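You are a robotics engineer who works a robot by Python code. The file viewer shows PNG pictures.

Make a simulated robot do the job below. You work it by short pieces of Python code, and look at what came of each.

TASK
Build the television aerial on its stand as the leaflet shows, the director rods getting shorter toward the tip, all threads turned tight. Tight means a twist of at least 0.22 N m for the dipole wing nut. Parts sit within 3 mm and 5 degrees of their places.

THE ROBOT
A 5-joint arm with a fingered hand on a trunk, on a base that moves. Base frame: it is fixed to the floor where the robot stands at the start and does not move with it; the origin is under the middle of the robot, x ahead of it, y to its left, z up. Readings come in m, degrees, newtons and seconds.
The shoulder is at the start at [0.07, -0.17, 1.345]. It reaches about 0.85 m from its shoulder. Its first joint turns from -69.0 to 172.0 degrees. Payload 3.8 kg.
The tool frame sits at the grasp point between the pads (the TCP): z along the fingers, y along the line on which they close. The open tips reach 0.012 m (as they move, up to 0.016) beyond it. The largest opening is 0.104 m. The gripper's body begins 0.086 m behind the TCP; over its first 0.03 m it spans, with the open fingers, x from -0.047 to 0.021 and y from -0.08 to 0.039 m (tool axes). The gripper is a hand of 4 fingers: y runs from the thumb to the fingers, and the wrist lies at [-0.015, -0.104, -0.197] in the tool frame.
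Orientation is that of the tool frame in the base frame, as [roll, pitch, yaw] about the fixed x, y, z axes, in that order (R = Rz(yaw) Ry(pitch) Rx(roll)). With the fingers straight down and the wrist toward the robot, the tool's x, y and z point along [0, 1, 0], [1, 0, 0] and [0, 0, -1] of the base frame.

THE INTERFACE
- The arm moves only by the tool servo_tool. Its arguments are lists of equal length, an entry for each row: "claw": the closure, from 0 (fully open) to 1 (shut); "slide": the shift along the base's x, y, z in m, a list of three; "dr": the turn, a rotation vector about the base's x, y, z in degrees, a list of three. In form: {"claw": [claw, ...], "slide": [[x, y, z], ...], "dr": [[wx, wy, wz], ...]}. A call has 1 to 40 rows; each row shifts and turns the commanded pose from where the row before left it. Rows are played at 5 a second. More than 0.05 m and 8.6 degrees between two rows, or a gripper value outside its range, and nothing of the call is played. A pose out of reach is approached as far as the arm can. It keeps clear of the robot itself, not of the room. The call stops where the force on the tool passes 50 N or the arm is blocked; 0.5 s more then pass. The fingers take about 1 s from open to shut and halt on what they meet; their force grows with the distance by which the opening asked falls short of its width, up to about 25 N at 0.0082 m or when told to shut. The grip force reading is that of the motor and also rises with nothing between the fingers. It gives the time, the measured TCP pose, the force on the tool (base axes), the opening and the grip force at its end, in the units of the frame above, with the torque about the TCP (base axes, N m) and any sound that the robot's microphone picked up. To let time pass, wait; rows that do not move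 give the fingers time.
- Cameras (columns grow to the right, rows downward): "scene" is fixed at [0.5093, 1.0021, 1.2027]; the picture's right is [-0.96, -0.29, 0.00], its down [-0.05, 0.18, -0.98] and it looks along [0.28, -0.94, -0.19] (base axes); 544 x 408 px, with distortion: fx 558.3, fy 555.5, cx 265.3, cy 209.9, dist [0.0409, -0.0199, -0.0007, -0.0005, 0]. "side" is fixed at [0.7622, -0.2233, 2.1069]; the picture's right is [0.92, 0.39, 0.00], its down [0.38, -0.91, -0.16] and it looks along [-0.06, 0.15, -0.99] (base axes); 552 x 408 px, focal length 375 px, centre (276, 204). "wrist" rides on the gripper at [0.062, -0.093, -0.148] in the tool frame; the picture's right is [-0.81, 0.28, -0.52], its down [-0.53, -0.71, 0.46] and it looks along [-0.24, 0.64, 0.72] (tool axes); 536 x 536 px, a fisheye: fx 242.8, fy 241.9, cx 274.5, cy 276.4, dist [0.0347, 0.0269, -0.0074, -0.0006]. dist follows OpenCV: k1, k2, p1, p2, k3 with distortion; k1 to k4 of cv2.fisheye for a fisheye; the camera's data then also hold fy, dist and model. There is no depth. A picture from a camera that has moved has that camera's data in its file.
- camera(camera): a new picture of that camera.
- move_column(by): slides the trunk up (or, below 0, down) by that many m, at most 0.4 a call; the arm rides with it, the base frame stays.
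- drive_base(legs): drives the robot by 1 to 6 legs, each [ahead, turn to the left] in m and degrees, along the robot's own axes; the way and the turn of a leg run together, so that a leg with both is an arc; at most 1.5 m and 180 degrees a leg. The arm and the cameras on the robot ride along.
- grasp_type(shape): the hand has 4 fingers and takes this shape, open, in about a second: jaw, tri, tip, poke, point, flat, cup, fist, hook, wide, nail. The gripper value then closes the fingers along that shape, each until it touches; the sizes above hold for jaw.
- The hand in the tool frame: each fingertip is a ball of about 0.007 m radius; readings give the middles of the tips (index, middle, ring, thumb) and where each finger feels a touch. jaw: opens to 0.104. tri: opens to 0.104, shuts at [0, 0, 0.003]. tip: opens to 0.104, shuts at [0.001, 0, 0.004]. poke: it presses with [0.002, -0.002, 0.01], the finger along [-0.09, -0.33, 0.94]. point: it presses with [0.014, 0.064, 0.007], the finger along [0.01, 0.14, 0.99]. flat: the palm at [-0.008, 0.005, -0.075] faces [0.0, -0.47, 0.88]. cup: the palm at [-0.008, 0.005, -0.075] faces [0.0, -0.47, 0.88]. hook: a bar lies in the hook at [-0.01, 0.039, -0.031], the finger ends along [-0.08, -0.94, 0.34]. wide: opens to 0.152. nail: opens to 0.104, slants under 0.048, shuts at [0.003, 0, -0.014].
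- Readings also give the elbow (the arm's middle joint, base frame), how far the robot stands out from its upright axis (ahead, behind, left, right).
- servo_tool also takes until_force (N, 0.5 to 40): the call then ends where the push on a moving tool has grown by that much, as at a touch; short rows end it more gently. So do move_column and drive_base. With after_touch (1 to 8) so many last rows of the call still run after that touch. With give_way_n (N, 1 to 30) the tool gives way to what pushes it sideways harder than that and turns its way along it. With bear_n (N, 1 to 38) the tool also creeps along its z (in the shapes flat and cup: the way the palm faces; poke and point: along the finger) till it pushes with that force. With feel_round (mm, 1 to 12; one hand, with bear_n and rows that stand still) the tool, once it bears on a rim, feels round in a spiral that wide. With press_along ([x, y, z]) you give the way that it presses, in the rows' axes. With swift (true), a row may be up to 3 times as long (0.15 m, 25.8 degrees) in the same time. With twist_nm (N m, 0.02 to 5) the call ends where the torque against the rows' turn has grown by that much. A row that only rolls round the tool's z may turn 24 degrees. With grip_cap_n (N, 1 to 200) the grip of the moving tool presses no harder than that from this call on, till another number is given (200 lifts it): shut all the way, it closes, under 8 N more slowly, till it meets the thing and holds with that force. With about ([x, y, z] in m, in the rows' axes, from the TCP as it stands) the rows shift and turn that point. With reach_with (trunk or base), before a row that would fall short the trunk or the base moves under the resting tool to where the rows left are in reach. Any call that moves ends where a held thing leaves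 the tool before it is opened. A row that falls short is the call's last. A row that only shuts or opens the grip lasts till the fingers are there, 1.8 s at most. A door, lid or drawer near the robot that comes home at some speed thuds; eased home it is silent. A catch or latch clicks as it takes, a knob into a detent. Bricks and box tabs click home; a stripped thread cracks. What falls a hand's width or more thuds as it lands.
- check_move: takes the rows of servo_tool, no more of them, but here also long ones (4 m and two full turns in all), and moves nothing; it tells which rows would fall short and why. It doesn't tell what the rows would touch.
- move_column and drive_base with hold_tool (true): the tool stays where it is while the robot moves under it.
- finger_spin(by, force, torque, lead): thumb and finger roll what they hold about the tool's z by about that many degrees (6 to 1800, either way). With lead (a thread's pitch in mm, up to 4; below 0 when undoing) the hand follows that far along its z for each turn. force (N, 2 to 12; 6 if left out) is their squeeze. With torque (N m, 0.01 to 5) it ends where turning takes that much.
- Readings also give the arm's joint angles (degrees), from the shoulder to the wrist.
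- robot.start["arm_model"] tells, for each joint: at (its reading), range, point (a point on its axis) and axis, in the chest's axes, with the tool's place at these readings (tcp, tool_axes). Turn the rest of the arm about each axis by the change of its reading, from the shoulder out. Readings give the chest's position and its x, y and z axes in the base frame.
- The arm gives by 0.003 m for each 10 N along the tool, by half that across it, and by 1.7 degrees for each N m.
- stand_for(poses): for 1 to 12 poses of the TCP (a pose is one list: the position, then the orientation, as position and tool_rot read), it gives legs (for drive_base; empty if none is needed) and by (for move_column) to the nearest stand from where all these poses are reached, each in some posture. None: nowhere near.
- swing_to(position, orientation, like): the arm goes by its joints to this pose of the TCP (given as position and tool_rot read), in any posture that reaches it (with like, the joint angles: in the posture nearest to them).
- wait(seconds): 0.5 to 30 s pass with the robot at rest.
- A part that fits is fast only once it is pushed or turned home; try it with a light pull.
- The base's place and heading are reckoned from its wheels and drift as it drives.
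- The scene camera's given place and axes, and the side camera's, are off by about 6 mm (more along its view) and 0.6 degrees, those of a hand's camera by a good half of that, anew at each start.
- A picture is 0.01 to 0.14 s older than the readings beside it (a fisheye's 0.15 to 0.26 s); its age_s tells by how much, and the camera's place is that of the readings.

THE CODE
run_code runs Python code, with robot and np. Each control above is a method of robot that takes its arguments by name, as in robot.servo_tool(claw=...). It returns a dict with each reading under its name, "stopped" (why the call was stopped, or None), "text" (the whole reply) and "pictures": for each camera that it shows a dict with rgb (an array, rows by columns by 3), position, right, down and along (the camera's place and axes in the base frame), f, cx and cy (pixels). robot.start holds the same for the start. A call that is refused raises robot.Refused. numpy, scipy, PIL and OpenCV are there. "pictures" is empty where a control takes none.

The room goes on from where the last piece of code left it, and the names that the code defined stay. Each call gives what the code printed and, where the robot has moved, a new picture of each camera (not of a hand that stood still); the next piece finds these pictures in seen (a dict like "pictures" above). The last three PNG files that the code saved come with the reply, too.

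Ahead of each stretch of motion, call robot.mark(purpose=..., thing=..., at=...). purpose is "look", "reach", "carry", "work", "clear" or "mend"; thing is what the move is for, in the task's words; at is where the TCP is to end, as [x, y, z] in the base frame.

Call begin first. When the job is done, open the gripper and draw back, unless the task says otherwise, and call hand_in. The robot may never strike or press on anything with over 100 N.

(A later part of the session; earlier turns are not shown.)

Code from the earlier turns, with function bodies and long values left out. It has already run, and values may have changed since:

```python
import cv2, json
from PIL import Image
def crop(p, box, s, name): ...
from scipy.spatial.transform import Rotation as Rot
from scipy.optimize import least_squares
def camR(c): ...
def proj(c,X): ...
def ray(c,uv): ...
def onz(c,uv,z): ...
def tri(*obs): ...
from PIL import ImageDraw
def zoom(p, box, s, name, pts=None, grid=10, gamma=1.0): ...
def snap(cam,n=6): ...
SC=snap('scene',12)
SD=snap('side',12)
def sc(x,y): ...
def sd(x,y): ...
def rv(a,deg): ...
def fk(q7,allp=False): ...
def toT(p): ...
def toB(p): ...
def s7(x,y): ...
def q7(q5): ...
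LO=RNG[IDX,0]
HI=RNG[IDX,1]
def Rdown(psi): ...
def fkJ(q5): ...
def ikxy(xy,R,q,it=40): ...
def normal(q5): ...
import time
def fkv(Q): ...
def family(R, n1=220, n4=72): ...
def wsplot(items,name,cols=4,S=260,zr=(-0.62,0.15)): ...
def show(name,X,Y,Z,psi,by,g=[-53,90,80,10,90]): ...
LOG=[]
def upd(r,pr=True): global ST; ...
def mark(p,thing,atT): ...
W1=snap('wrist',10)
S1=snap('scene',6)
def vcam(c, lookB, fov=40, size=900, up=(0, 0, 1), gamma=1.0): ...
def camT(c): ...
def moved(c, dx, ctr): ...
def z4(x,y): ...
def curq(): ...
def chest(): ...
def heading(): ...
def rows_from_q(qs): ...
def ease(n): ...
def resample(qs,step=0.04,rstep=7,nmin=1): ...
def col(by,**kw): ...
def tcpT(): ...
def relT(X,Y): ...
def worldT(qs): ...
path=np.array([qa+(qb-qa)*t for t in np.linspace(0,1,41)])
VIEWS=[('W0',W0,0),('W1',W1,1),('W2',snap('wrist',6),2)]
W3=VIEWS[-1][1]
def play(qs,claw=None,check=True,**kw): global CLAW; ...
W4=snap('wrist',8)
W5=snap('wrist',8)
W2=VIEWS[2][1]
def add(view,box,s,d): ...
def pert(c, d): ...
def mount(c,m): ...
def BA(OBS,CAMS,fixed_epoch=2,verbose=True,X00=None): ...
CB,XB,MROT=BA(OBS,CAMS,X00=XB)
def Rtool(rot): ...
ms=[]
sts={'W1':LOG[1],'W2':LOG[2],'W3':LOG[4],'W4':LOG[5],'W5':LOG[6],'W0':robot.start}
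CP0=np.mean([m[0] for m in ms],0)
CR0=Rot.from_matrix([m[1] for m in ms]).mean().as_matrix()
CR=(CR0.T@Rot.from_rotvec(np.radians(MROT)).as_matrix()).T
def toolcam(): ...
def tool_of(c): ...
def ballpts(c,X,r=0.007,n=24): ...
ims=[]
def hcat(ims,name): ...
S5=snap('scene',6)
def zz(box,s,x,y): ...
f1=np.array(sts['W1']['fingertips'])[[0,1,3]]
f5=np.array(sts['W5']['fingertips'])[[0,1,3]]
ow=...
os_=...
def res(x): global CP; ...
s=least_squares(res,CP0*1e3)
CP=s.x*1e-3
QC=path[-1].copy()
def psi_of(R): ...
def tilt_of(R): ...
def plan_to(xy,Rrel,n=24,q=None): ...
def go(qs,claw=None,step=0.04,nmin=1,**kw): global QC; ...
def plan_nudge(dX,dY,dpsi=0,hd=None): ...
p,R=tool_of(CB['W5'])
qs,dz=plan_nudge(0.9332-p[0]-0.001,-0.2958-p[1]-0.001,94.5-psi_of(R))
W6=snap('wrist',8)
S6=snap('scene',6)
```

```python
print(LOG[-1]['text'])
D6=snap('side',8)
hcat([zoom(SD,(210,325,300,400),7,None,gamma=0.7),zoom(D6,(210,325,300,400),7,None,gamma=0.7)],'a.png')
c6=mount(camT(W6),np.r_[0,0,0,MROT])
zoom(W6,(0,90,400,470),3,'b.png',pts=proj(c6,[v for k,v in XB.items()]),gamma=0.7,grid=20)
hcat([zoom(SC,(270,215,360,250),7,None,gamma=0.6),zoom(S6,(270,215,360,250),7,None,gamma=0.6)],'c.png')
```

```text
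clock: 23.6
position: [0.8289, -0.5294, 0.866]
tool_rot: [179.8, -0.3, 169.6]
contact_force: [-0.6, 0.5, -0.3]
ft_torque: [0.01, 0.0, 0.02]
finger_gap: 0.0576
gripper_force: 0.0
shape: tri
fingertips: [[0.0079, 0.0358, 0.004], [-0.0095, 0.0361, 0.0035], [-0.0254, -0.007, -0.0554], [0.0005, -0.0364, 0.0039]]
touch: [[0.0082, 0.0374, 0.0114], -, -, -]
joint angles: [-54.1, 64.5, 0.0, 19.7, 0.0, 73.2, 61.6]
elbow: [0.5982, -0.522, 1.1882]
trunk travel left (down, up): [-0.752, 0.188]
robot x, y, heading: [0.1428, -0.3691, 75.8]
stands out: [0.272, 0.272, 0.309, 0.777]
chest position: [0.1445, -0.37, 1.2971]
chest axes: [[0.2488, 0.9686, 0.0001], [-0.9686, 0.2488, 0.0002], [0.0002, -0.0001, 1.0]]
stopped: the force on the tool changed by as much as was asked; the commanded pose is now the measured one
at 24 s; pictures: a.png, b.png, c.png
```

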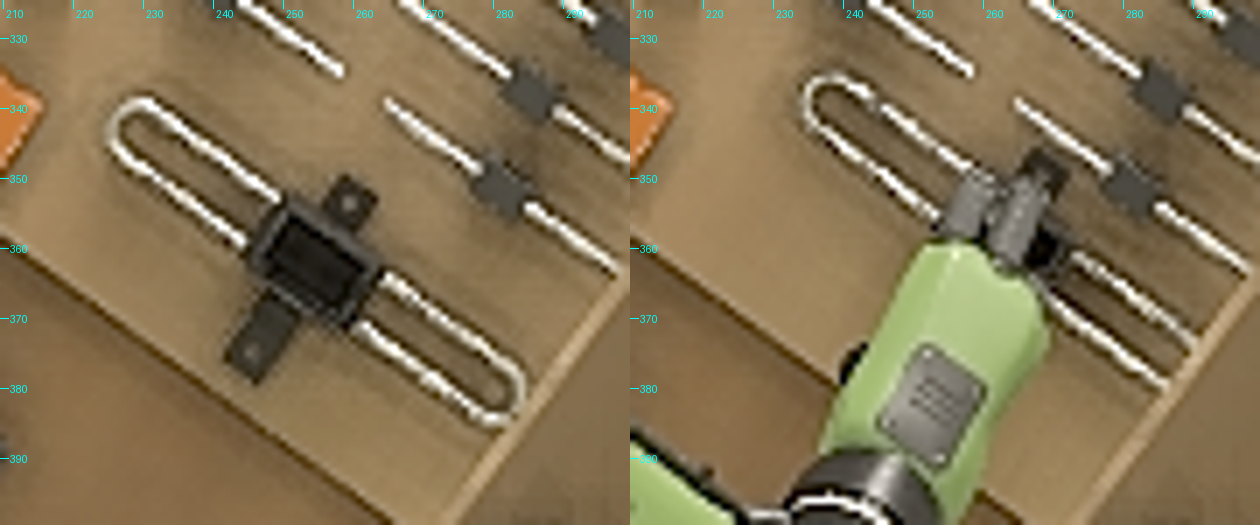

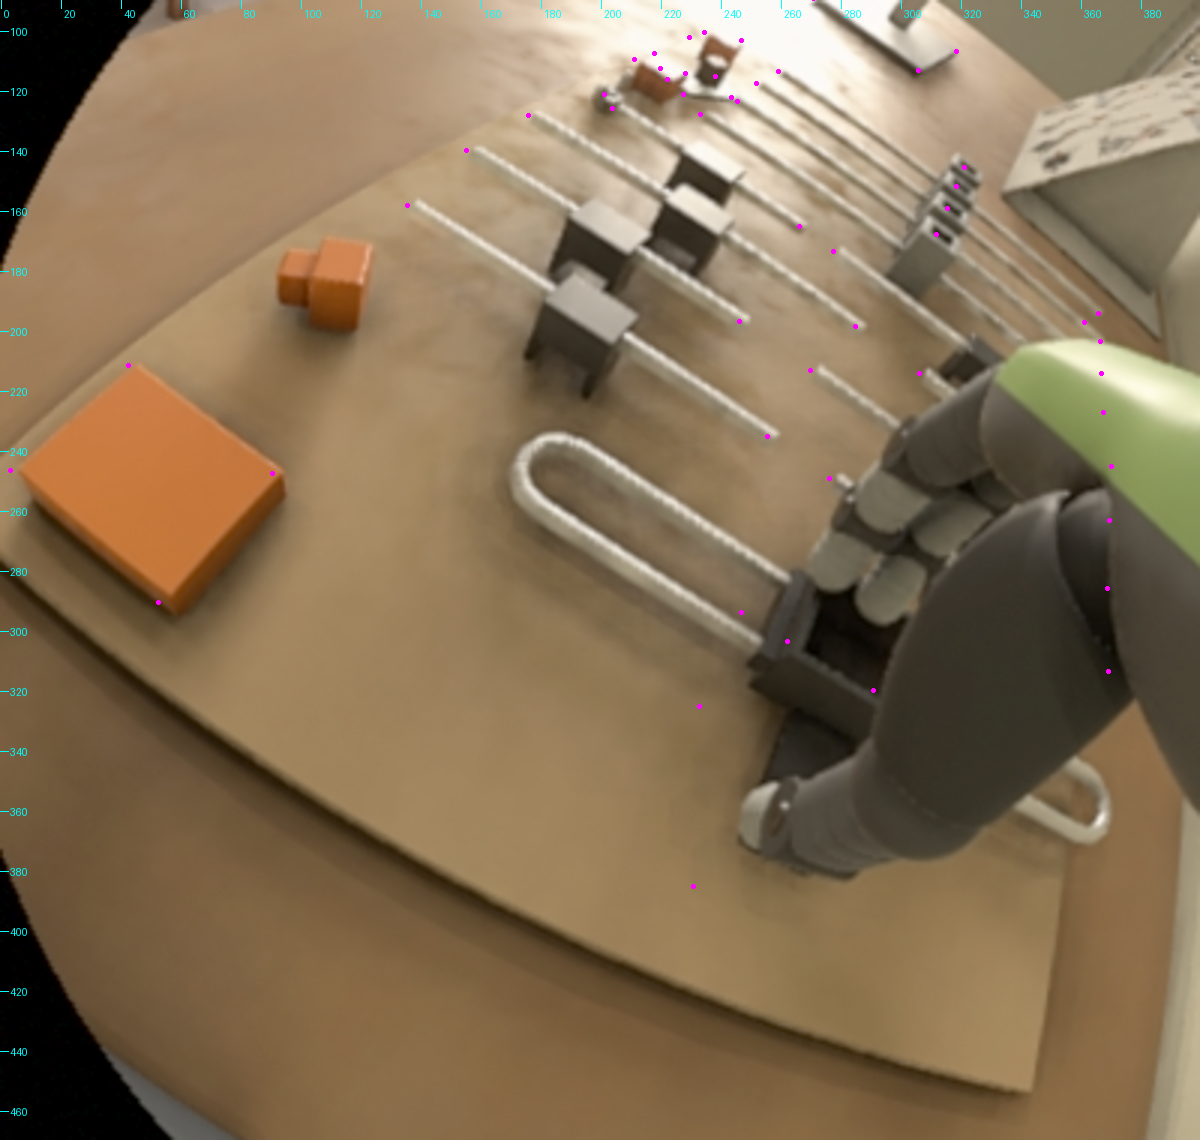

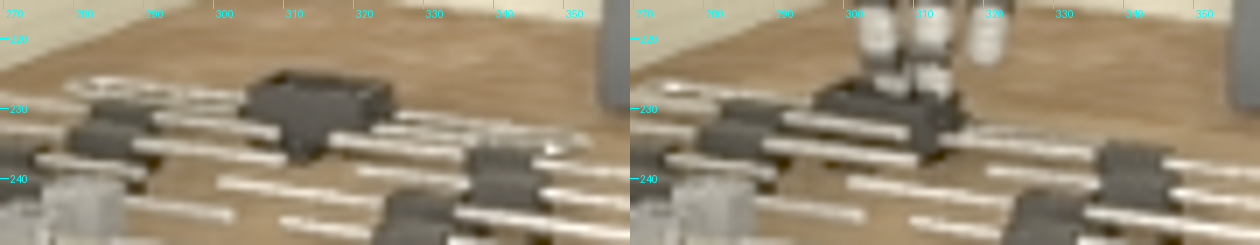

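```python
from scipy.ndimage import map_coordinates, gaussian_filter, gaussian_filter1d
def Rz(a): return Rot.from_euler('z',a,degrees=True).as_matrix()
class Part:
    def __init__(s,name,t,yaw=0,boxes=(),rods=(),segs=(),circs=(),R=None):
        s.name=name; s.t=np.array(t,float)*1e-3; s.R=Rz(yaw) if R is None else R
        s.boxes=[np.array(b,float)*1e-3 for b in boxes]   # x0,x1,y0,y1,z0,z1
        s.rods=[np.array(b,float)*1e-3 for b in rods]     # p0,p1,r
        s.segs=[np.array(b,float)*1e-3 for b in segs]
        s.circs=[np.array(b,float)*1e-3 for b in circs]   # cx,cy,cz,r (horizontal)
    def w(s,P): return np.array(P)@s.R.T+s.t
    def l(s,P): return (np.array(P)-s.t)@s.R
    def yaw(s): return np.degrees(np.arctan2(s.R[1,0],s.R[0,0]))
    def info(s): return '%s t=%s rpy=%s'%(s.name,np.round(s.t*1000,1),np.round(Rot.from_matrix(s.R).as_euler('xyz',degrees=True),2))
def samples(part,c,px=2.5):
    o=part.l(c['position']); out=[]
    def seg(a,b,kind=0,r=0,trim=0.0008):
        L=np.linalg.norm(b-a)
        if L<2*trim+1e-4: return
        uv=proj(c,part.w([a,(a+b)/2,b])); n=int(np.clip(np.linalg.norm(np.diff(uv,axis=0),axis=1).sum()/px,1,90)); d=(b-a)/L
        for t in (np.arange(n)+.5)/n: out.append(np.r_[a+d*(trim+t*(L-2*trim)),d,kind,r])
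    for b in part.boxes:
        B=b.reshape(3,2)
        for ax in range(3):
            i,j=[k for k in range(3) if k!=ax]
            for si in (0,1):
                for sj in (0,1):
                    vi=(o[i]-B[i,si])*(2*si-1)>0; vj=(o[j]-B[j,sj])*(2*sj-1)>0
                    if vi or vj:
                        a=np.zeros(3); a[i]=B[i,si]; a[j]=B[j,sj]; e=a.copy(); a[ax]=B[ax,0]; e[ax]=B[ax,1]; seg(a,e)
    for s in part.segs: seg(s[:3],s[3:6])
    for s in part.rods:
        seg(s[:3],s[3:6],1,s[6],trim=0.003)
        d=s[3:6]-s[:3]; d/=np.linalg.norm(d)
        for e in (s[:3],s[3:6]):
            if abs(e[0])>0.04 and len(s)==7:
                tg=np.cross(d,e-o); tg/=np.linalg.norm(tg)
                sg=np.sign((e-(s[:3]+s[3:6])/2)@d); v=(e-o)/np.linalg.norm(e-o); w=np.cross(tg,d); w*=np.sign((w-(w@v)*v)@(sg*d-(sg*d@v)*v))
                for k in range(3): out.append(np.r_[e+w*s[6]*0.8,tg,0,0])
    for s in part.circs:
        for t in np.linspace(0,2*np.pi,14,endpoint=False): out.append(np.r_[s[:3]+s[3]*np.array([np.cos(t),np.sin(t),0]),-np.sin(t),np.cos(t),0,0,0])
    return np.array(out).reshape(-1,8)
def occluded(Pw,c,parts,eps=0.0004):
    occ=np.zeros(len(Pw),bool)
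    for p in parts:
        if not p.boxes: continue
        o=p.l(c['position']); D=p.l(Pw)-o; L=np.linalg.norm(D,axis=1); D=np.where(np.abs(D)<1e-9,1e-9,D)
        for b in p.boxes:
            B=b.reshape(3,2); t0=(B[:,0]+0.00015-o)/D; t1=(B[:,1]-0.00015-o)/D
            tn=np.minimum(t0,t1).max(1); tf=np.maximum(t0,t1).min(1)
            occ|=(tn<tf)&(tn>0)&(tn<1-eps/L)
    return occ
HANDPOLY=np.array([(536,212),(482,240),(420,212),(352,199),(332,204),(322,220),(298,228),(272,258),(266,285),(270,300),(290,312),(280,338),(250,348),(241,362),(234,400),(238,412),(256,414),(283,398),(300,380),(335,372),(378,330),(390,365),(438,395),(446,430),(488,470),(536,470)])
def mkmask(poly=HANDPOLY):
    m=np.zeros((536,536),np.uint8); cv2.circle(m,(274,276),283,1,-1); cv2.fillPoly(m,[np.array(poly,np.int32)],0); m[:4]=0; m[-4:]=0; m[:,:4]=0; m[:,-4:]=0; return m>0
WMASK=mkmask()
def prep(c):
    if 'feat' not in c:
        f=c['rgbf']; g=255*(f/255)**0.6
        c['feat']=np.stack([gaussian_filter(g[...,k],0.4) for k in range(3)],-1)
        c['chro']=gaussian_filter((f[...,0]-f[...,2])/(f.sum(-1)+30)*400,0.4)
    return c
def measure(c,parts,scene,R=3,mask=None,px=2.5):
    prep(c); out=[]; H,W=c['rgb'].shape[:2]
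    for p in parts:
        S=samples(p,c,px)
        if not len(S): continue
        Pw=p.w(S[:,:3]); ok=((Pw-c['position'])@c['along']>0.0)&~occluded(Pw,c,scene)
        uv=proj(c,Pw); ok&=(uv[:,0]>3)&(uv[:,0]<W-4)&(uv[:,1]>3)&(uv[:,1]<H-4)
        m=mask if mask is not None else (WMASK if c.get('model')=='fisheye' else None)
        if m is not None: ok&=m[np.clip(uv[:,1].round().astype(int),0,H-1),np.clip(uv[:,0].round().astype(int),0,W-1)]
        S=S[ok]; Pw=Pw[ok]; uv=uv[ok]
        if not len(S): continue
        Tw=S[:,3:6]@p.R.T; tg=proj(c,Pw+Tw*1e-4)-uv; tg/=np.linalg.norm(tg,axis=1)[:,None]; n=np.stack([-tg[:,1],tg[:,0]],1)
        ext=R+7; s=np.arange(-ext,ext+.01,0.25); G=uv[:,None,None,:]+s[None,:,None,None]*n[:,None,None,:]+np.array([-1,0,1.])[None,None,:,None]*tg[:,None,None,:]
        co=[G[...,1],G[...,0]]
        pr=np.stack([map_coordinates(c['feat'][...,k],co,order=3,mode='nearest',prefilter=False).mean(2) for k in range(3)],-1)
        sc_=np.linalg.norm(np.gradient(pr,0.25,axis=1),axis=2)
        rod=S[:,6]==1
        if rod.any():
            ch=map_coordinates(c['chro'],[co[0][rod],co[1][rod]],order=1,mode='nearest').mean(2); dch=gaussian_filter1d(np.gradient(ch,0.25,axis=1),1.5,axis=1)
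            side=np.cross(Tw[rod],Pw[rod]-c['position']); side/=np.linalg.norm(side,axis=1)[:,None]
            rp=np.maximum(np.abs(((proj(c,Pw[rod]+side*S[rod,7:8])-uv[rod])*n[rod]).sum(1)),1.0)
            sc_[rod]=np.array([np.interp(s+r_,s,d)-np.interp(s-r_,s,d) for r_,d in zip(rp,dch)])
        pk=np.zeros_like(sc_,bool); pk[:,1:-1]=(sc_[:,1:-1]>sc_[:,:-2])&(sc_[:,1:-1]>=sc_[:,2:]); pk&=np.abs(s)<=R
        sco=np.where(pk,np.sqrt(np.maximum(sc_,0))*np.exp(-.5*(s/(0.7*R))**2),0); i=np.clip(sco.argmax(1),1,len(s)-2); k=np.arange(len(i))
        a,b,d=sc_[k,i-1],sc_[k,i],sc_[k,i+1]; off=s[i]+0.25*0.5*(a-d)/np.minimum(a-2*b+d,-1e-9)
        good=(sco[k,i]>0)&(b>3.5)
        out.append(dict(part=p,P=S[good,:3],uv=(uv+off[:,None]*n)[good],n=n[good],w=np.clip(b[good]/12,0,1)**.5,ntot=len(S),kind=S[good,6]))
    return out
def eres(c,M):
    return np.concatenate([((proj(c,m['part'].w(m['P']))-m['uv'])*m['n']).sum(1)*m['w'] for m in M if len(m['P'])]+[np.zeros(0)])
def pert_about(c,d,ctr):
    R=Rot.from_rotvec(np.radians(d[3:])).as_matrix(); o=dict(c); o['position']=R@(c['position']-ctr)+ctr+d[:3]*1e-3
    for k in ('right','down','along'): o[k]=R@c[k]
    return o
def fitcam(c,parts,scene,Rs=(5,3,2,1.5),sig=(6,6,2,.3,.3,.6),pr=True,mask=None):
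    prep(c); c0=c; x=np.zeros(6)+1e-6; ctr=tool_of(c)[0] if c.get('model')=='fisheye' else c['position']
    for R in Rs:
        M=measure(pert_about(c0,x,ctr),parts,scene,R,mask)
        s=least_squares(lambda x:np.r_[eres(pert_about(c0,x,ctr),M)/(R/5),x/np.array(sig)*1.0],x,loss='cauchy',f_scale=1.2); x=s.x
    c=pert_about(c0,x,ctr); e=eres(c,M)
    if pr: print('cam d',np.round(x,2),'n',len(e),'/',sum(m['ntot'] for m in M),'med %.2f in %.2f'%(np.median(np.abs(e)),(np.abs(e)<0.5).mean()))
    return c
def fitpart(cs,part,scene,dof=(0,1,5),Rs=(4,2.5,1.5),sig=(5,5,3,3,3,5),pr=True,masks=None):
    cs=cs if isinstance(cs,list) else [cs]; t0,R0=part.t.copy(),part.R.copy(); dof=list(dof); x=np.zeros(len(dof))+1e-6
    masks=masks or [None]*len(cs)
    def setx(x):
        d=np.zeros(6); d[dof]=x; part.t=t0+d[:3]*1e-3; part.R=Rot.from_rotvec(np.radians(d[3:])).as_matrix()@R0
    for R in Rs:
        setx(x); Ms=[measure(c,[part],scene,R,m,px=1.5) for c,m in zip(cs,masks)]
        def f(x): setx(x); return np.concatenate([eres(c,M)/(R/5) for c,M in zip(cs,Ms)]+[x/np.array(sig)[dof]])
        x=least_squares(f,x,loss='cauchy',f_scale=1.2).x
    setx(x); e=np.concatenate([eres(c,M) for c,M in zip(cs,Ms)])
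    if pr: print('fit',np.round(x,2),part.info(),'n',len(e),'/',sum(m['ntot'] for M in Ms for m in M),'med %.2f in %.2f'%(np.median(np.abs(e)),(np.abs(e)<0.5).mean()))
    return x
def overlay(c,parts,scene,box,s,name,gamma=0.7,extra=None):
    pts=[]
    for p in parts:
        S=samples(p,c,2.0)
        if not len(S): continue
        Pw=p.w(S[:,:3]); ok=((Pw-c['position'])@c['along']>0)&~occluded(Pw,c,scene); pts.append(proj(c,Pw[ok]) if ok.any() else np.zeros((0,2)))
    im=zoom(c,box,s,None,gamma=gamma,grid=10 if s>=4 else 20); d=ImageDraw.Draw(im)
    for u,v in np.vstack(pts):
        x=(u-box[0]+.5)*s; y=(v-box[1]+.5)*s; d.rectangle([x-.5,y-.5,x+.5,y+.5],fill=(255,0,255))
    if extra is not None:
        for u,v in extra:
            x=(u-box[0]+.5)*s; y=(v-box[1]+.5)*s; d.rectangle([x-1,y-1,x+1,y+1],fill=(0,255,0))
    if name: im.save(name)
    return im
ZB=835.8
def mk_dir(k,L,t,yaw,w=11.8,d=9,top=28.3,body=16,leg=3,zr=23.3):
    return Part(k,t,yaw,boxes=[(-w,w,-d,d,body,top),(-w,-w+leg,-d,d,0,body),(w-leg,w,-d,d,0,body)],rods=[(-L/2,0,zr,-w,0,zr,2.5),(w,0,zr,L/2,0,zr,2.5)])
def mk_ref(k,t,yaw,w=10,h=40,hole=6.4,zr=21):
    a=hole
    return Part(k,t,yaw,boxes=[(-w,w,-w,w,0,h)],rods=[(-130,0,zr,-w,0,zr,2.5),(w,0,zr,130,0,zr,2.5)],segs=[(-a,-a,h,a,-a,h),(a,-a,h,a,a,h),(a,a,h,-a,a,h),(-a,a,h,-a,-a,h)])
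LEN=dict(a=100,b=160,c=120,d=140,e=170,f=110,g=150,h=130)
PA={}
PA['board']=Part('board',(874.4,-139.05,ZB),4.4,boxes=[(-169.3,169.3,-235.3,235.3,-8,0)])
for k in LEN: PA[k]=mk_dir(k,LEN[k],np.r_[(XB[k+'L']+XB[k+'R'])[:2]*500,ZB],4.4)
for i in range(1,5): PA['r%d'%i]=mk_ref('r%d'%i,np.r_[XB['r%dh'%i][:2]*1000,ZB],4.35)
PA['lid']=Part('lid',(766,-346.8,ZB),4.0,boxes=[(-28,28,-21,21,0,10.6)])
PA['cap']=Part('cap',(724,-24.7,ZB),3.3,boxes=[(-10.8,10.8,-10.6,10.6,0,17)])
def SCN(): return list(PA.values())
for n,W in [('W2',W2),('W3',W3),('W4',W4),('W5',W5),('SC',SC),('SD',SD),('W1',W1)]: CB[n]['rgbf']=W['rgbf']; prep(CB[n])
overlay(CB['W4'],SCN(),SCN(),(20,150,310,460),4,'a.png')
overlay(CB['W5'],SCN(),SCN(),(10,130,330,340),4,'b.png')
```

```text
at 24 s; pictures: a.png, b.png
```

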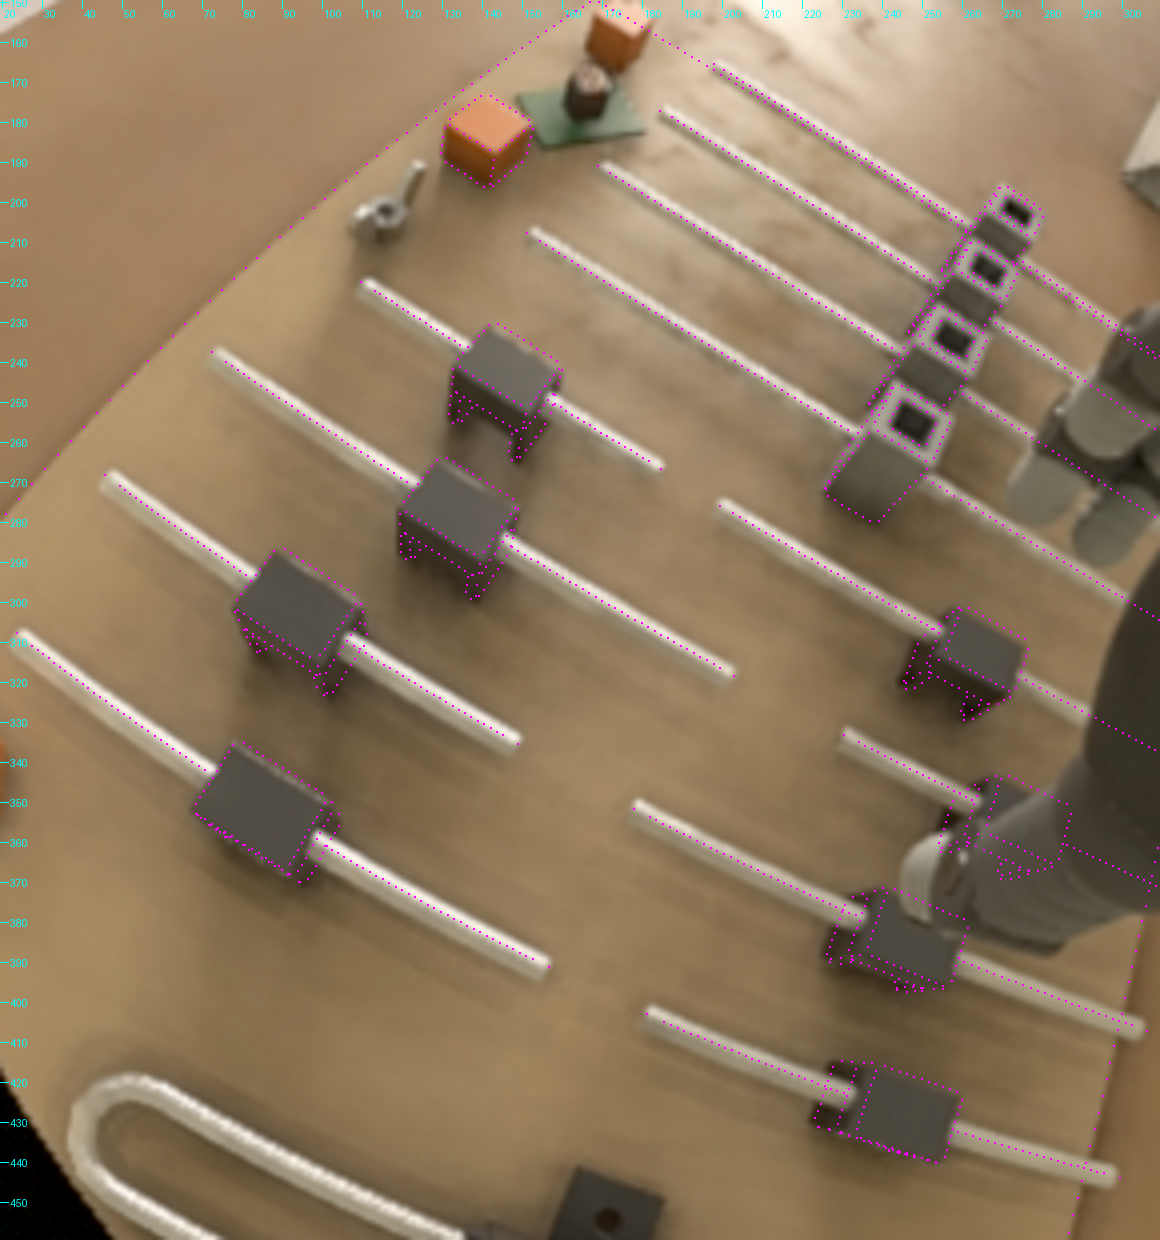

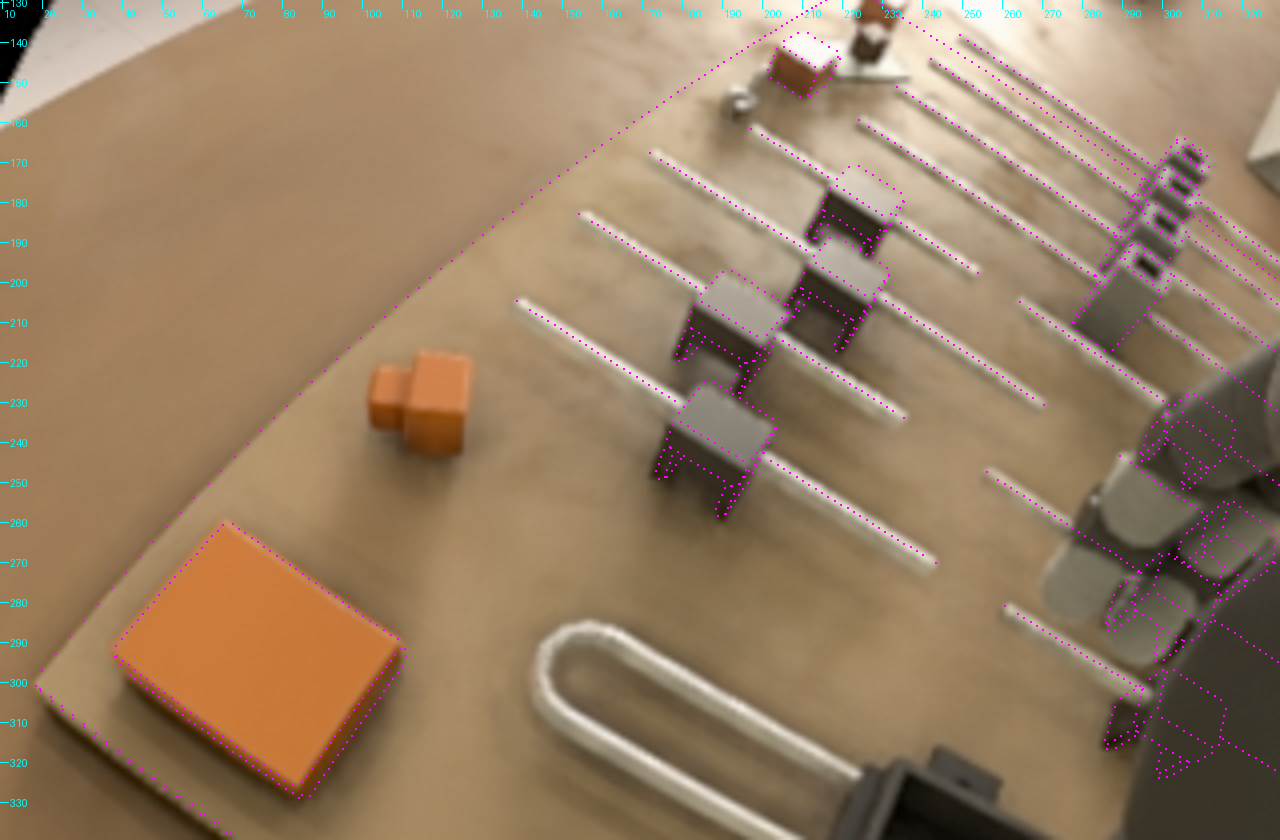

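```python
def prim(part,o=None,sel=None):
    # list of (a,b,kind,r,trim) ; sel fixes which box edges are used
    out=[]; use=[]; n=0
    for b in part.boxes:
        B=b.reshape(3,2)
        for ax in range(3):
            i,j=[k for k in range(3) if k!=ax]
            for si in (0,1):
                for sj in (0,1):
                    u=sel[n] if sel is not None else ((o[i]-B[i,si])*(2*si-1)>0 or (o[j]-B[j,sj])*(2*sj-1)>0); use.append(u); n+=1
                    if u:
                        a=np.zeros(3); a[i]=B[i,si]; a[j]=B[j,sj]; e=a.copy(); a[ax]=B[ax,0]; e[ax]=B[ax,1]; out.append((a,e,0,0,0.0008))
    for s in part.segs: out.append((s[:3],s[3:6],0,0,0.0004))
    for s in part.rods: out.append((s[:3],s[3:6],1,s[6],0.003))
    for s in part.circs:
        P=[s[:3]+s[3]*1.02*np.array([np.cos(t),np.sin(t),0]) for t in np.linspace(0,2*np.pi,13)]
        for a,e in zip(P[:-1],P[1:]): out.append((a,e,0,0,0))
    return out,use
def samples(part,c,px=2.5):
    o=part.l(c['position']); pr,use=prim(part,o); out=[]; part._sel=use
    if not pr: return np.zeros((0,10))
    A=np.array([p[0] for p in pr]); B=np.array([p[1] for p in pr]); ua,um,ub=proj(c,part.w(A)),proj(c,part.w((A+B)/2)),proj(c,part.w(B))
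    ln=np.linalg.norm(ua-um,axis=1)+np.linalg.norm(ub-um,axis=1)
    for k,(a,b,kind,r,trim) in enumerate(pr):
        L=np.linalg.norm(b-a)
        if L<2*trim+1e-4: continue
        n=int(np.clip(ln[k]/px,1,90)); d=(b-a)/L
        for t in (np.arange(n)+.5)/n:
            f=(trim+t*(L-2*trim))/L; out.append(np.r_[a+(b-a)*f,d,kind,r,k,f])
    return np.array(out).reshape(-1,10)
_measure=measure
import inspect
def measure(c,parts,scene,R=3,mask=None,px=2.5):
    prep(c); out=[]; H,W=c['rgb'].shape[:2]
    for p in parts:
        S=samples(p,c,px)
        if not len(S): continue
        Pw=p.w(S[:,:3]); ok=((Pw-c['position'])@c['along']>0.0)&~occluded(Pw,c,scene)
        uv=proj(c,Pw); ok&=(uv[:,0]>3)&(uv[:,0]<W-4)&(uv[:,1]>3)&(uv[:,1]<H-4)
        m=mask if mask is not None else (WMASK if c.get('model')=='fisheye' else None)
        if m is not None: ok&=m[np.clip(uv[:,1].round().astype(int),0,H-1),np.clip(uv[:,0].round().astype(int),0,W-1)]
        S=S[ok]; Pw=Pw[ok]; uv=uv[ok]
        if not len(S): continue
        Tw=S[:,3:6]@p.R.T; tg=proj(c,Pw+Tw*1e-4)-uv; tg/=np.linalg.norm(tg,axis=1)[:,None]; n=np.stack([-tg[:,1],tg[:,0]],1)
        ext=R+7; s=np.arange(-ext,ext+.01,0.25); G=uv[:,None,None,:]+s[None,:,None,None]*n[:,None,None,:]+np.array([-1,0,1.])[None,None,:,None]*tg[:,None,None,:]
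        co=[G[...,1],G[...,0]]
        pr=np.stack([map_coordinates(c['feat'][...,k],co,order=3,mode='nearest',prefilter=False).mean(2) for k in range(3)],-1)
        sc_=np.linalg.norm(np.gradient(pr,0.25,axis=1),axis=2)
        rod=S[:,6]==1
        if rod.any():
            ch=map_coordinates(c['chro'],[co[0][rod],co[1][rod]],order=1,mode='nearest').mean(2); dch=gaussian_filter1d(np.gradient(ch,0.25,axis=1),1.5,axis=1)
            side=np.cross(Tw[rod],Pw[rod]-c['position']); side/=np.linalg.norm(side,axis=1)[:,None]
            rp=np.maximum(np.abs(((proj(c,Pw[rod]+side*S[rod,7:8])-uv[rod])*n[rod]).sum(1)),1.0)
            sc_[rod]=np.array([np.interp(s+r_,s,d)-np.interp(s-r_,s,d) for r_,d in zip(rp,dch)])
        pk=np.zeros_like(sc_,bool); pk[:,1:-1]=(sc_[:,1:-1]>sc_[:,:-2])&(sc_[:,1:-1]>=sc_[:,2:]); pk&=np.abs(s)<=R
        sco=np.where(pk,np.sqrt(np.maximum(sc_,0))*np.exp(-.5*(s/(0.7*R))**2),0); i=np.clip(sco.argmax(1),1,len(s)-2); k=np.arange(len(i))
        a,b,d=sc_[k,i-1],sc_[k,i],sc_[k,i+1]; off=s[i]+0.25*0.5*(a-d)/np.minimum(a-2*b+d,-1e-9)
        good=(sco[k,i]>0)&(b>3.5)
        out.append(dict(part=p,P=S[good,:3],uv=(uv+off[:,None]*n)[good],n=n[good],w=np.clip(b[good]/12,0,1)**.5*np.where(S[good,6]==1,0.6,1),ntot=len(S),k=S[good,8].astype(int),f=S[good,9],sel=p._sel))
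    return out
def jointfit(build,x0,sig,cams,others=(),camsig=None,Rs=(2,1.5),pr=True,masks=None):
    names=list(x0); x=np.array([x0[k] for k in names],float); xi=x.copy(); nc=len(cams) if camsig is not None else 0
    sg=np.r_[[sig.get(k,sig.get('*',2)) for k in names],np.concatenate(camsig) if nc else []]; x=np.r_[x,np.zeros(6*nc)+1e-6]; xi=np.r_[xi,np.zeros(6*nc)]; n=len(names)
    masks=masks or [None]*len(cams)
    def getc(x): return [pert_about(c,x[n+6*i:n+6*i+6],c['position']) for i,c in enumerate(cams)] if nc else cams
    for R in Rs:
        ps=build(dict(zip(names,x))); Ms=[]
        for c,mk in zip(getc(x),masks):
            M=measure(c,ps,list(ps)+list(others),R,mk,px=2)
            for m in M: m['i']=[id(p) for p in ps].index(id(m['part']))
            Ms.append([m for m in M if len(m['P'])])
        def f(x):
            ps=build(dict(zip(names,x))); r=[]; cache={}
            for c,M in zip(getc(x),Ms):
                if not M: continue
                Pw=[]
                for m in M:
                    key=(m['i'],tuple(m['sel']))
                    if key not in cache: q,_=prim(ps[m['i']],sel=m['sel']); cache[key]=(np.array([a[0] for a in q]),np.array([a[1] for a in q]))
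                    A,B=cache[key]; Pw.append(ps[m['i']].w(A[m['k']]+(B-A)[m['k']]*m['f'][:,None]))
                r.append(((proj(c,np.vstack(Pw))-np.vstack([m['uv'] for m in M]))*np.vstack([m['n'] for m in M])).sum(1)*np.concatenate([m['w'] for m in M])/(R/5))
            return np.r_[np.concatenate(r),(x-xi)/sg*2]
        s=least_squares(f,x,loss='cauchy',f_scale=1.2,max_nfev=12,x_scale=sg); x=s.x
    e=s.fun[:-len(x)]*R/5; out=dict(zip(names,x))
    if pr: print({k:round(float(v),2) for k,v in out.items()},'n',len(e),'med %.2f'%np.median(np.abs(e))); 
    if pr and nc: print(np.round(x[n:].reshape(-1,6),2))
    return out,getc(x)
def mk_dip(t,yaw,w=24.5,d=17.8,h=23.8,wi=21.5,di=15,tw=9,t1=38,t2=59,tz=3,ry=11,rz=13,rl=104,h1=28.6,h2=50):
    return Part('dip',t,yaw,boxes=[(-w,w,-d,d,3,h),(-tw,tw,-t2,t1,0,tz)],
      rods=[(sx*32,sy*ry,rz,sx*(rl-ry),sy*ry,rz,2.5) for sx in (-1,1) for sy in (-1,1)]+[(sx*rl,-3.5,rz,sx*rl,3.5,rz,2.5) for sx in (-1,1)],
      segs=[(-wi,-di,h,wi,-di,h),(wi,-di,h,wi,di,h),(wi,di,h,-wi,di,h),(-wi,di,h,-wi,-di,h)],circs=[(0,h1,tz,2.8),(0,-h2,tz,2.8)])
dp=mk_dip((933.2,-295.8,ZB),4.5)
hcat([overlay(CB['W4'],[dp],[dp],(30,410,280,536),4,None)],'a.png'); overlay(CB['W5'],[dp],[dp],(135,275,335,415),5,'b.png')
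```

```text
at 24 s; pictures: a.png, b.png
```

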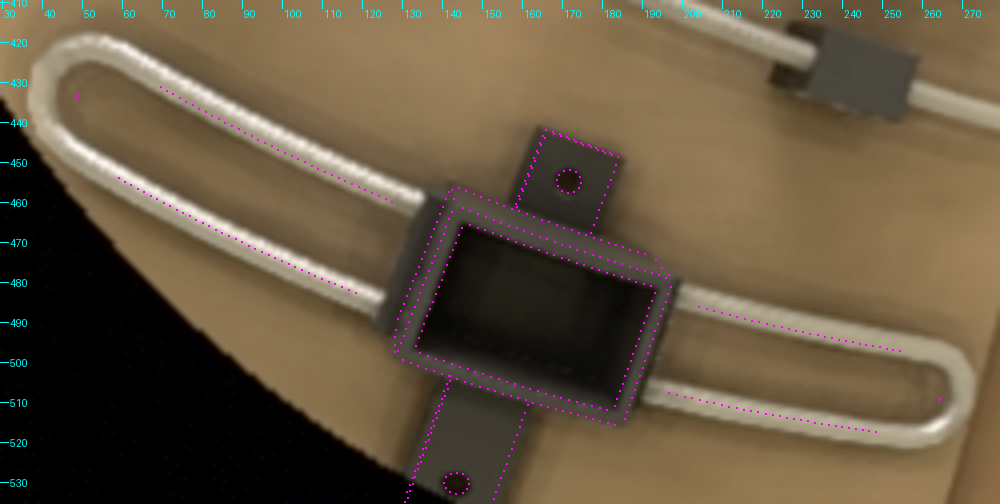

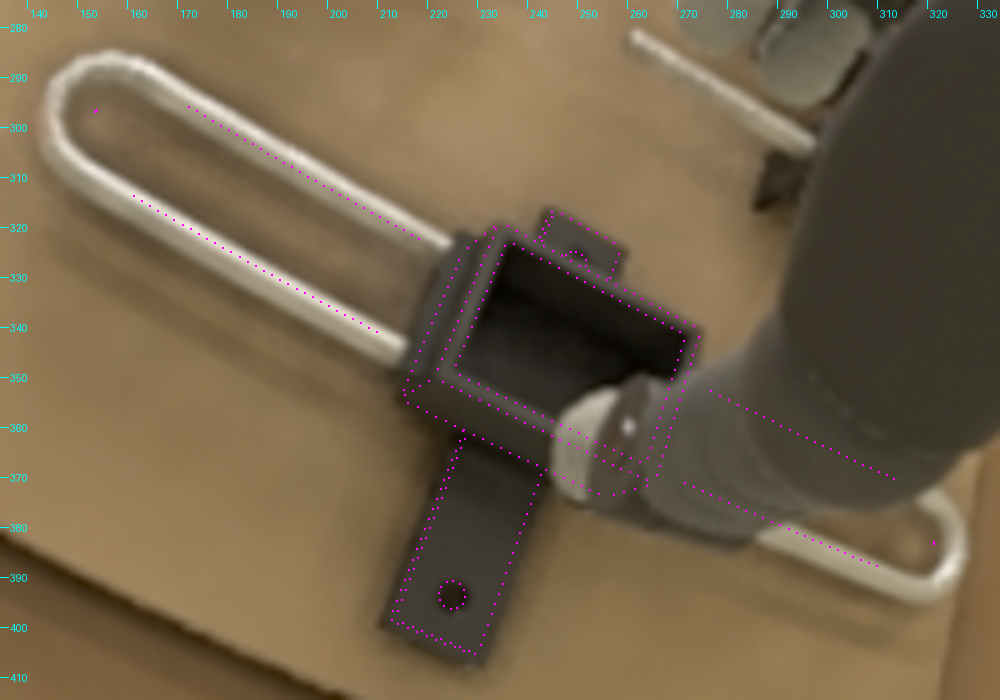

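```python
def mk_dip(t,yaw,w=24.5,d=17.8,h=23.8,wi=21.5,di=15,tw=9.3,t1=38,t2=61,tz=3,ry=12.5,rz=13,rl=111,h1=28.6,h2=50,bw=29.5,bh=17):
    return Part('dip',t,yaw,boxes=[(-w,w,-d,d,0,h),(-tw,tw,-t2,t1,0,tz),(-bw,bw,-17,17,9,bh)],
      rods=[(sx*32,sy*ry,rz,sx*(rl-ry),sy*ry,rz,2.5) for sx in (-1,1) for sy in (-1,1)]+[(sx*rl,-3.7,rz,sx*rl,3.7,rz,2.5) for sx in (-1,1)],
      segs=[(-wi,-di,h,wi,-di,h),(wi,-di,h,wi,di,h),(wi,di,h,-wi,di,h),(-wi,di,h,-wi,-di,h)],circs=[(0,h1,tz,2.8),(0,-h2,tz,2.8)])
x0=dict(bx=874.4,by=-139.05,ba=4.4,bw=169.3,bd=235.3,bt=8,w=11.8,d=9,top=28.3,body=16,leg=3,zr=23.3,rw=10,rh=40,rhole=6.4,rzr=21,lx=766,ly=-346.8,la=4.0,lw=28,ld=21,lh=10.6,cx=724,cy=-24.7,ca=3.3,cw=10.7,ch=17,
 dx=933.2,dy=-295.8,da=4.5,Dw=24.5,Dd=17.8,Dh=23.8,Dwi=21.5,Ddi=15,Dtw=9.3,Dt1=38,Dt2=61,Dry=12.5,Drz=13,Drl=111,Dh1=28.6,Dh2=50)
for k in list(LEN)+['r1','r2','r3','r4']: x0[k+'_x'],x0[k+'_y']=PA[k].t[:2]*1000; x0[k+'_a']=4.4
def build(v):
    ps=[Part('board',(v['bx'],v['by'],ZB),v['ba'],boxes=[(-v['bw'],v['bw'],-v['bd'],v['bd'],-v['bt'],0)])]
    for k in LEN: ps.append(mk_dir(k,LEN[k],(v[k+'_x'],v[k+'_y'],ZB),v[k+'_a'],v['w'],v['d'],v['top'],v['body'],v['leg'],v['zr']))
    for k in ['r1','r2','r3','r4']: ps.append(mk_ref(k,(v[k+'_x'],v[k+'_y'],ZB),v[k+'_a'],v['rw'],v['rh'],v['rhole'],v['rzr']))
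    ps.append(Part('lid',(v['lx'],v['ly'],ZB),v['la'],boxes=[(-v['lw'],v['lw'],-v['ld'],v['ld'],0,v['lh'])]))
    ps.append(Part('cap',(v['cx'],v['cy'],ZB),v['ca'],boxes=[(-v['cw'],v['cw'],-v['cw'],v['cw'],0,v['ch'])]))
    ps.append(mk_dip((v['dx'],v['dy'],ZB),v['da'],**{k[1:]:v[k] for k in v if k[0]=='D'}))
    return ps
t0=time.time()
VB,cs=jointfit(build,x0,{'*':1.5},[CB[n] for n in ['W2','W3','W4','W5']],camsig=[[.7,.7,.7,.1,.1,.1]]*4,Rs=(2.5,1.5))
print(time.time()-t0)
for n,c in zip(['W2','W3','W4','W5'],cs): CB[n]=c
for p in build(VB): PA[p.name]=p
def wcam(W):
    c=mount(camT(W),np.r_[0,0,0,MROT]); c.pop('feat',None); return c
C6=fitcam(wcam(W6),[p for p in SCN() if p.name!='dip'],[p for p in SCN() if p.name!='dip'])
p,R=tool_of(C6); print(p,psi_of(R),tilt_of(R))
PA['dip'].t+=[0.016,0.021,0]
fitpart(C6,PA['dip'],SCN(),Rs=(8,5,3,1.5),sig=(10,10,3,3,3,5))
fitpart(C6,PA['dip'],SCN(),dof=range(6),Rs=(3,1.5))
overlay(C6,SCN(),SCN(),(0,130,400,460),3,'a.png')
```

```text
{'bx': 875.1, 'by': -139.32, 'ba': 4.47, 'bw': 169.66, 'bd': 236.25, 'bt': 5.98, 'w': 12.65, 'd': 9.12, 'top': 26.06, 'body': 16.66, 'leg': 2.79, 'zr': 23.47, 'rw': 11.02, 'rh': 39.27, 'rhole': 6.05, 'rzr': 21.77, 'lx': 766.21, 'ly': -347.08, 'la': 4.49, 'lw': 27.79, 'ld': 21.07, 'lh': 12.2, 'cx': 723.87, 'cy': -24.47, 'ca': 4.2, 'cw': 10.84, 'ch': 16.73, 'dx': 933.09, 'dy': -295.67, 'da': 4.32, 'Dw': 25.06, 'Dd': 18.0, 'Dh': 25.34, 'Dwi': 21.83, 'Ddi': 14.74, 'Dtw': 11.14, 'Dt1': 38.0, 'Dt2': 60.98, 'Dry': 12.05, 'Drz': 13.02, 'Drl': 112.06, 'Dh1': 28.41, 'Dh2': 50.16, 'a_x': 797.06, 'a_y': -102.15, 'a_a': 4.28, 'b_x': 813.36, 'b_y': -143.12, 'b_a': 4.37, 'c_x': 798.5, 'c_y': -186.56, 'c_a': 4.63, 'd_x': 819.94, 'd_y': -227.43, 'd_a': 4.45, 'e_x': 950.05, 'e_y': -90.91, 'e_a': 4.19, 'f_x': 980.4, 'f_y':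 -130.69, 'f_a': 4.56, 'g_x': 966.15, 'g_y': -174.35, 'g_a': 4.27, 'h_x': 978.99, 'h_y': -215.54, 'h_a': 4.32, 'r1_x': 888.44, 'r1_y': 73.37, 'r1_a': 4.08, 'r2_x': 891.81, 'r2_y': 33.4, 'r2_a': 4.06, 'r3_x': 895.13, 'r3_y': -6.52, 'r3_a': 4.08, 'r4_x': 898.32, 'r4_y': -46.42, 'r4_a': 4.11} n 5386 med 0.15
[[ 0.71 -0.06 -1.69  0.1  -0.16 -0.01]
 [-0.44  0.06 -0.27  0.05 -0.15 -0.03]
 [-0.04 -0.01  0.39 -0.05 -0.06  0.03]
 [-0.09  0.02 -0.36  0.05 -0.02  0.04]]
21.342123985290527
cam d [-2.51 -1.96 -0.37 -0.15 -0.11 -0.03] n 1295 / 1368 med 0.25 in 0.78
[ 0.9322 -0.297   0.8721] 94.52563846717013 [-0.1358  0.1071]
fit [-1.89  5.55 -0.94] dip t=[ 947.2 -269.1  835.8] rpy=[0.   0.   3.39] n 271 / 277 med 0.16 in 0.79
fit [-0.4  -1.    0.96 -0.71  0.63  0.42] dip t=[ 946.8 -270.1  836.8] rpy=[-0.67  0.68  3.8 ] n 275 / 278 med 0.13 in 0.76
at 24 s; pictures: a.png
```

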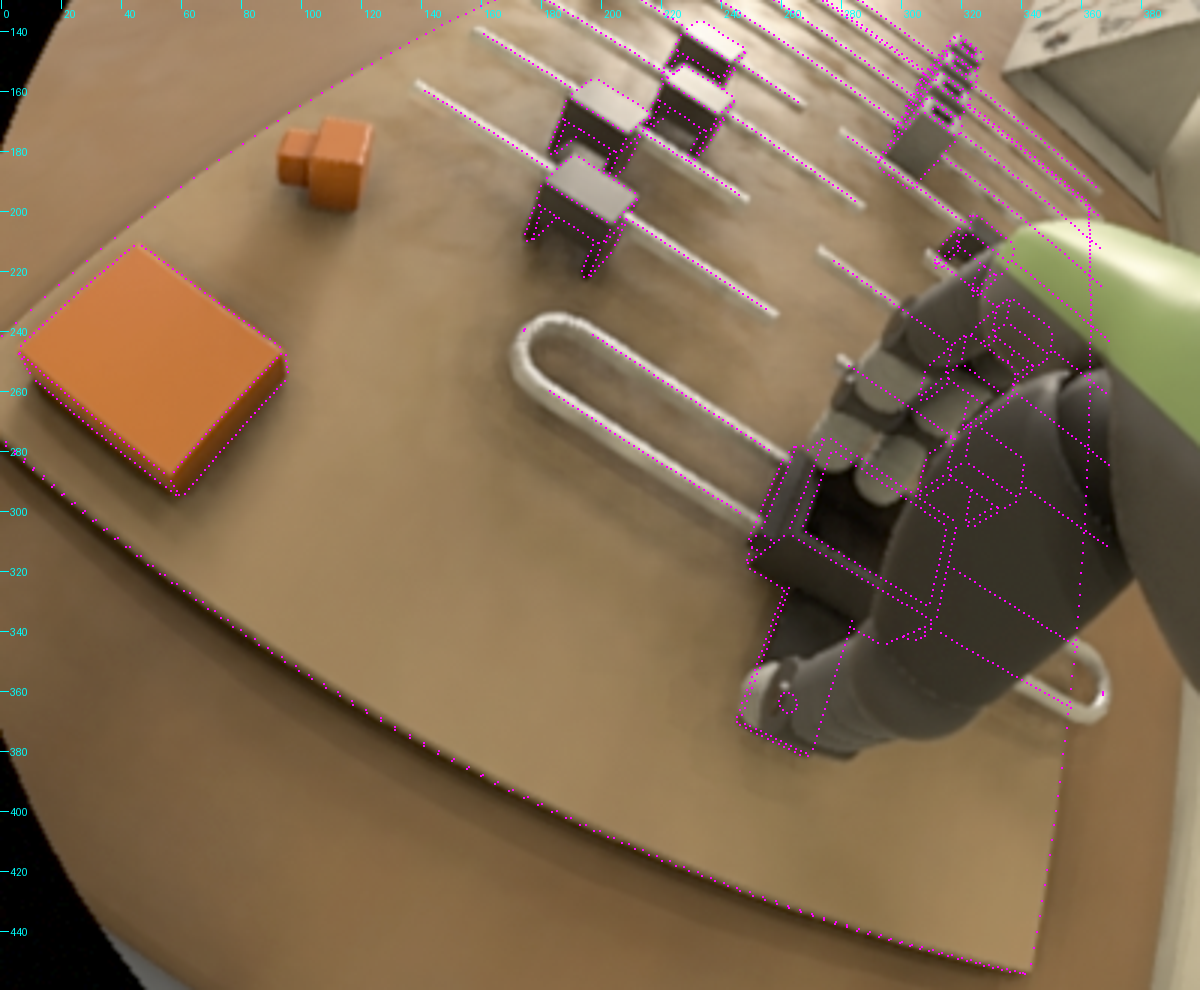

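```python
QC=curq(); q_,z_=ikxy(fk(q7(QC))[0][:2],Rdown(psi_of(fk(q7(QC))[1])),QC); print(QC,q_)
def plan_nudge(dX,dY,dpsi=0,hd=None,level=True):
    h=heading() if hd is None else hd
    p0,R0=fk(q7(QC)); d=Rz(-h)@np.array([dX,dY,0])
    return plan_to(p0[:2]+d[:2],Rdown(psi_of(R0)+dpsi) if level else Rz(dpsi)@R0,n=8)
qs,dz=plan_nudge(0.9472-p[0]-0.001,-0.2691-p[1],93.5-psi_of(R)); print(qs[-1],dz)
mark('mend','dipole',[0.951,-0.268,0.90])
go(qs,nmin=3)
def look(parts=None,scene=None,prior=None,n=6,**kw):
    W=snap('wrist',n); c=wcam(W)
    if prior is not None: c=pert_about(c,np.array(prior,float),tool_of(c)[0])
    scene=scene or SCN(); c=fitcam(c,parts or scene,scene,**kw); p,R=tool_of(c)
    print('TCP map',np.round(p*1000,1),'psi %.2f'%psi_of(R),'tilt',np.round(tilt_of(R),2)); return c,p,R
C7,p,R=look([q for q in SCN() if q.name!='dip'],prior=[-2,-2,0,0,0,0])
PA['dip'].R=Rz(3.5); PA['dip'].t[2]=ZB/1000
fitpart(C7,PA['dip'],SCN(),Rs=(5,3,1.5))
overlay(C7,SCN(),SCN(),(140,220,380,420),4,'a.png')
```

```text
[-54.1  64.5  19.7  73.2  61.6] [-54.1889  64.383   20.3164  72.274   61.2767]
[-53.7561  67.3777  20.8784  70.9839  65.1036] 0.011003596696014473
t 24.7 stop: None | T [ 0.9523 -0.2664  0.8762] rot [180.0, 0.0, 168.5] F [-0.7, 0.3, 0.9] tq [0.03, -0.01, 0.0] gap 0.0577 gf 0.0
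cam d [-0.19 -2.51 -0.74  0.09 -0.08  0.04] n 1189 / 1283 med 0.22 in 0.80
TCP map [ 945.3 -271.5  881.4] psi 93.68 tilt [ 0.14 -0.03]
fit [ 1.11  1.03 -0.11] dip t=[ 947.9 -269.1  835.8] rpy=[0.   0.   3.39] n 490 / 501 med 0.19 in 0.77
at 25 s; pictures: scene, wrist, side, a.png
```

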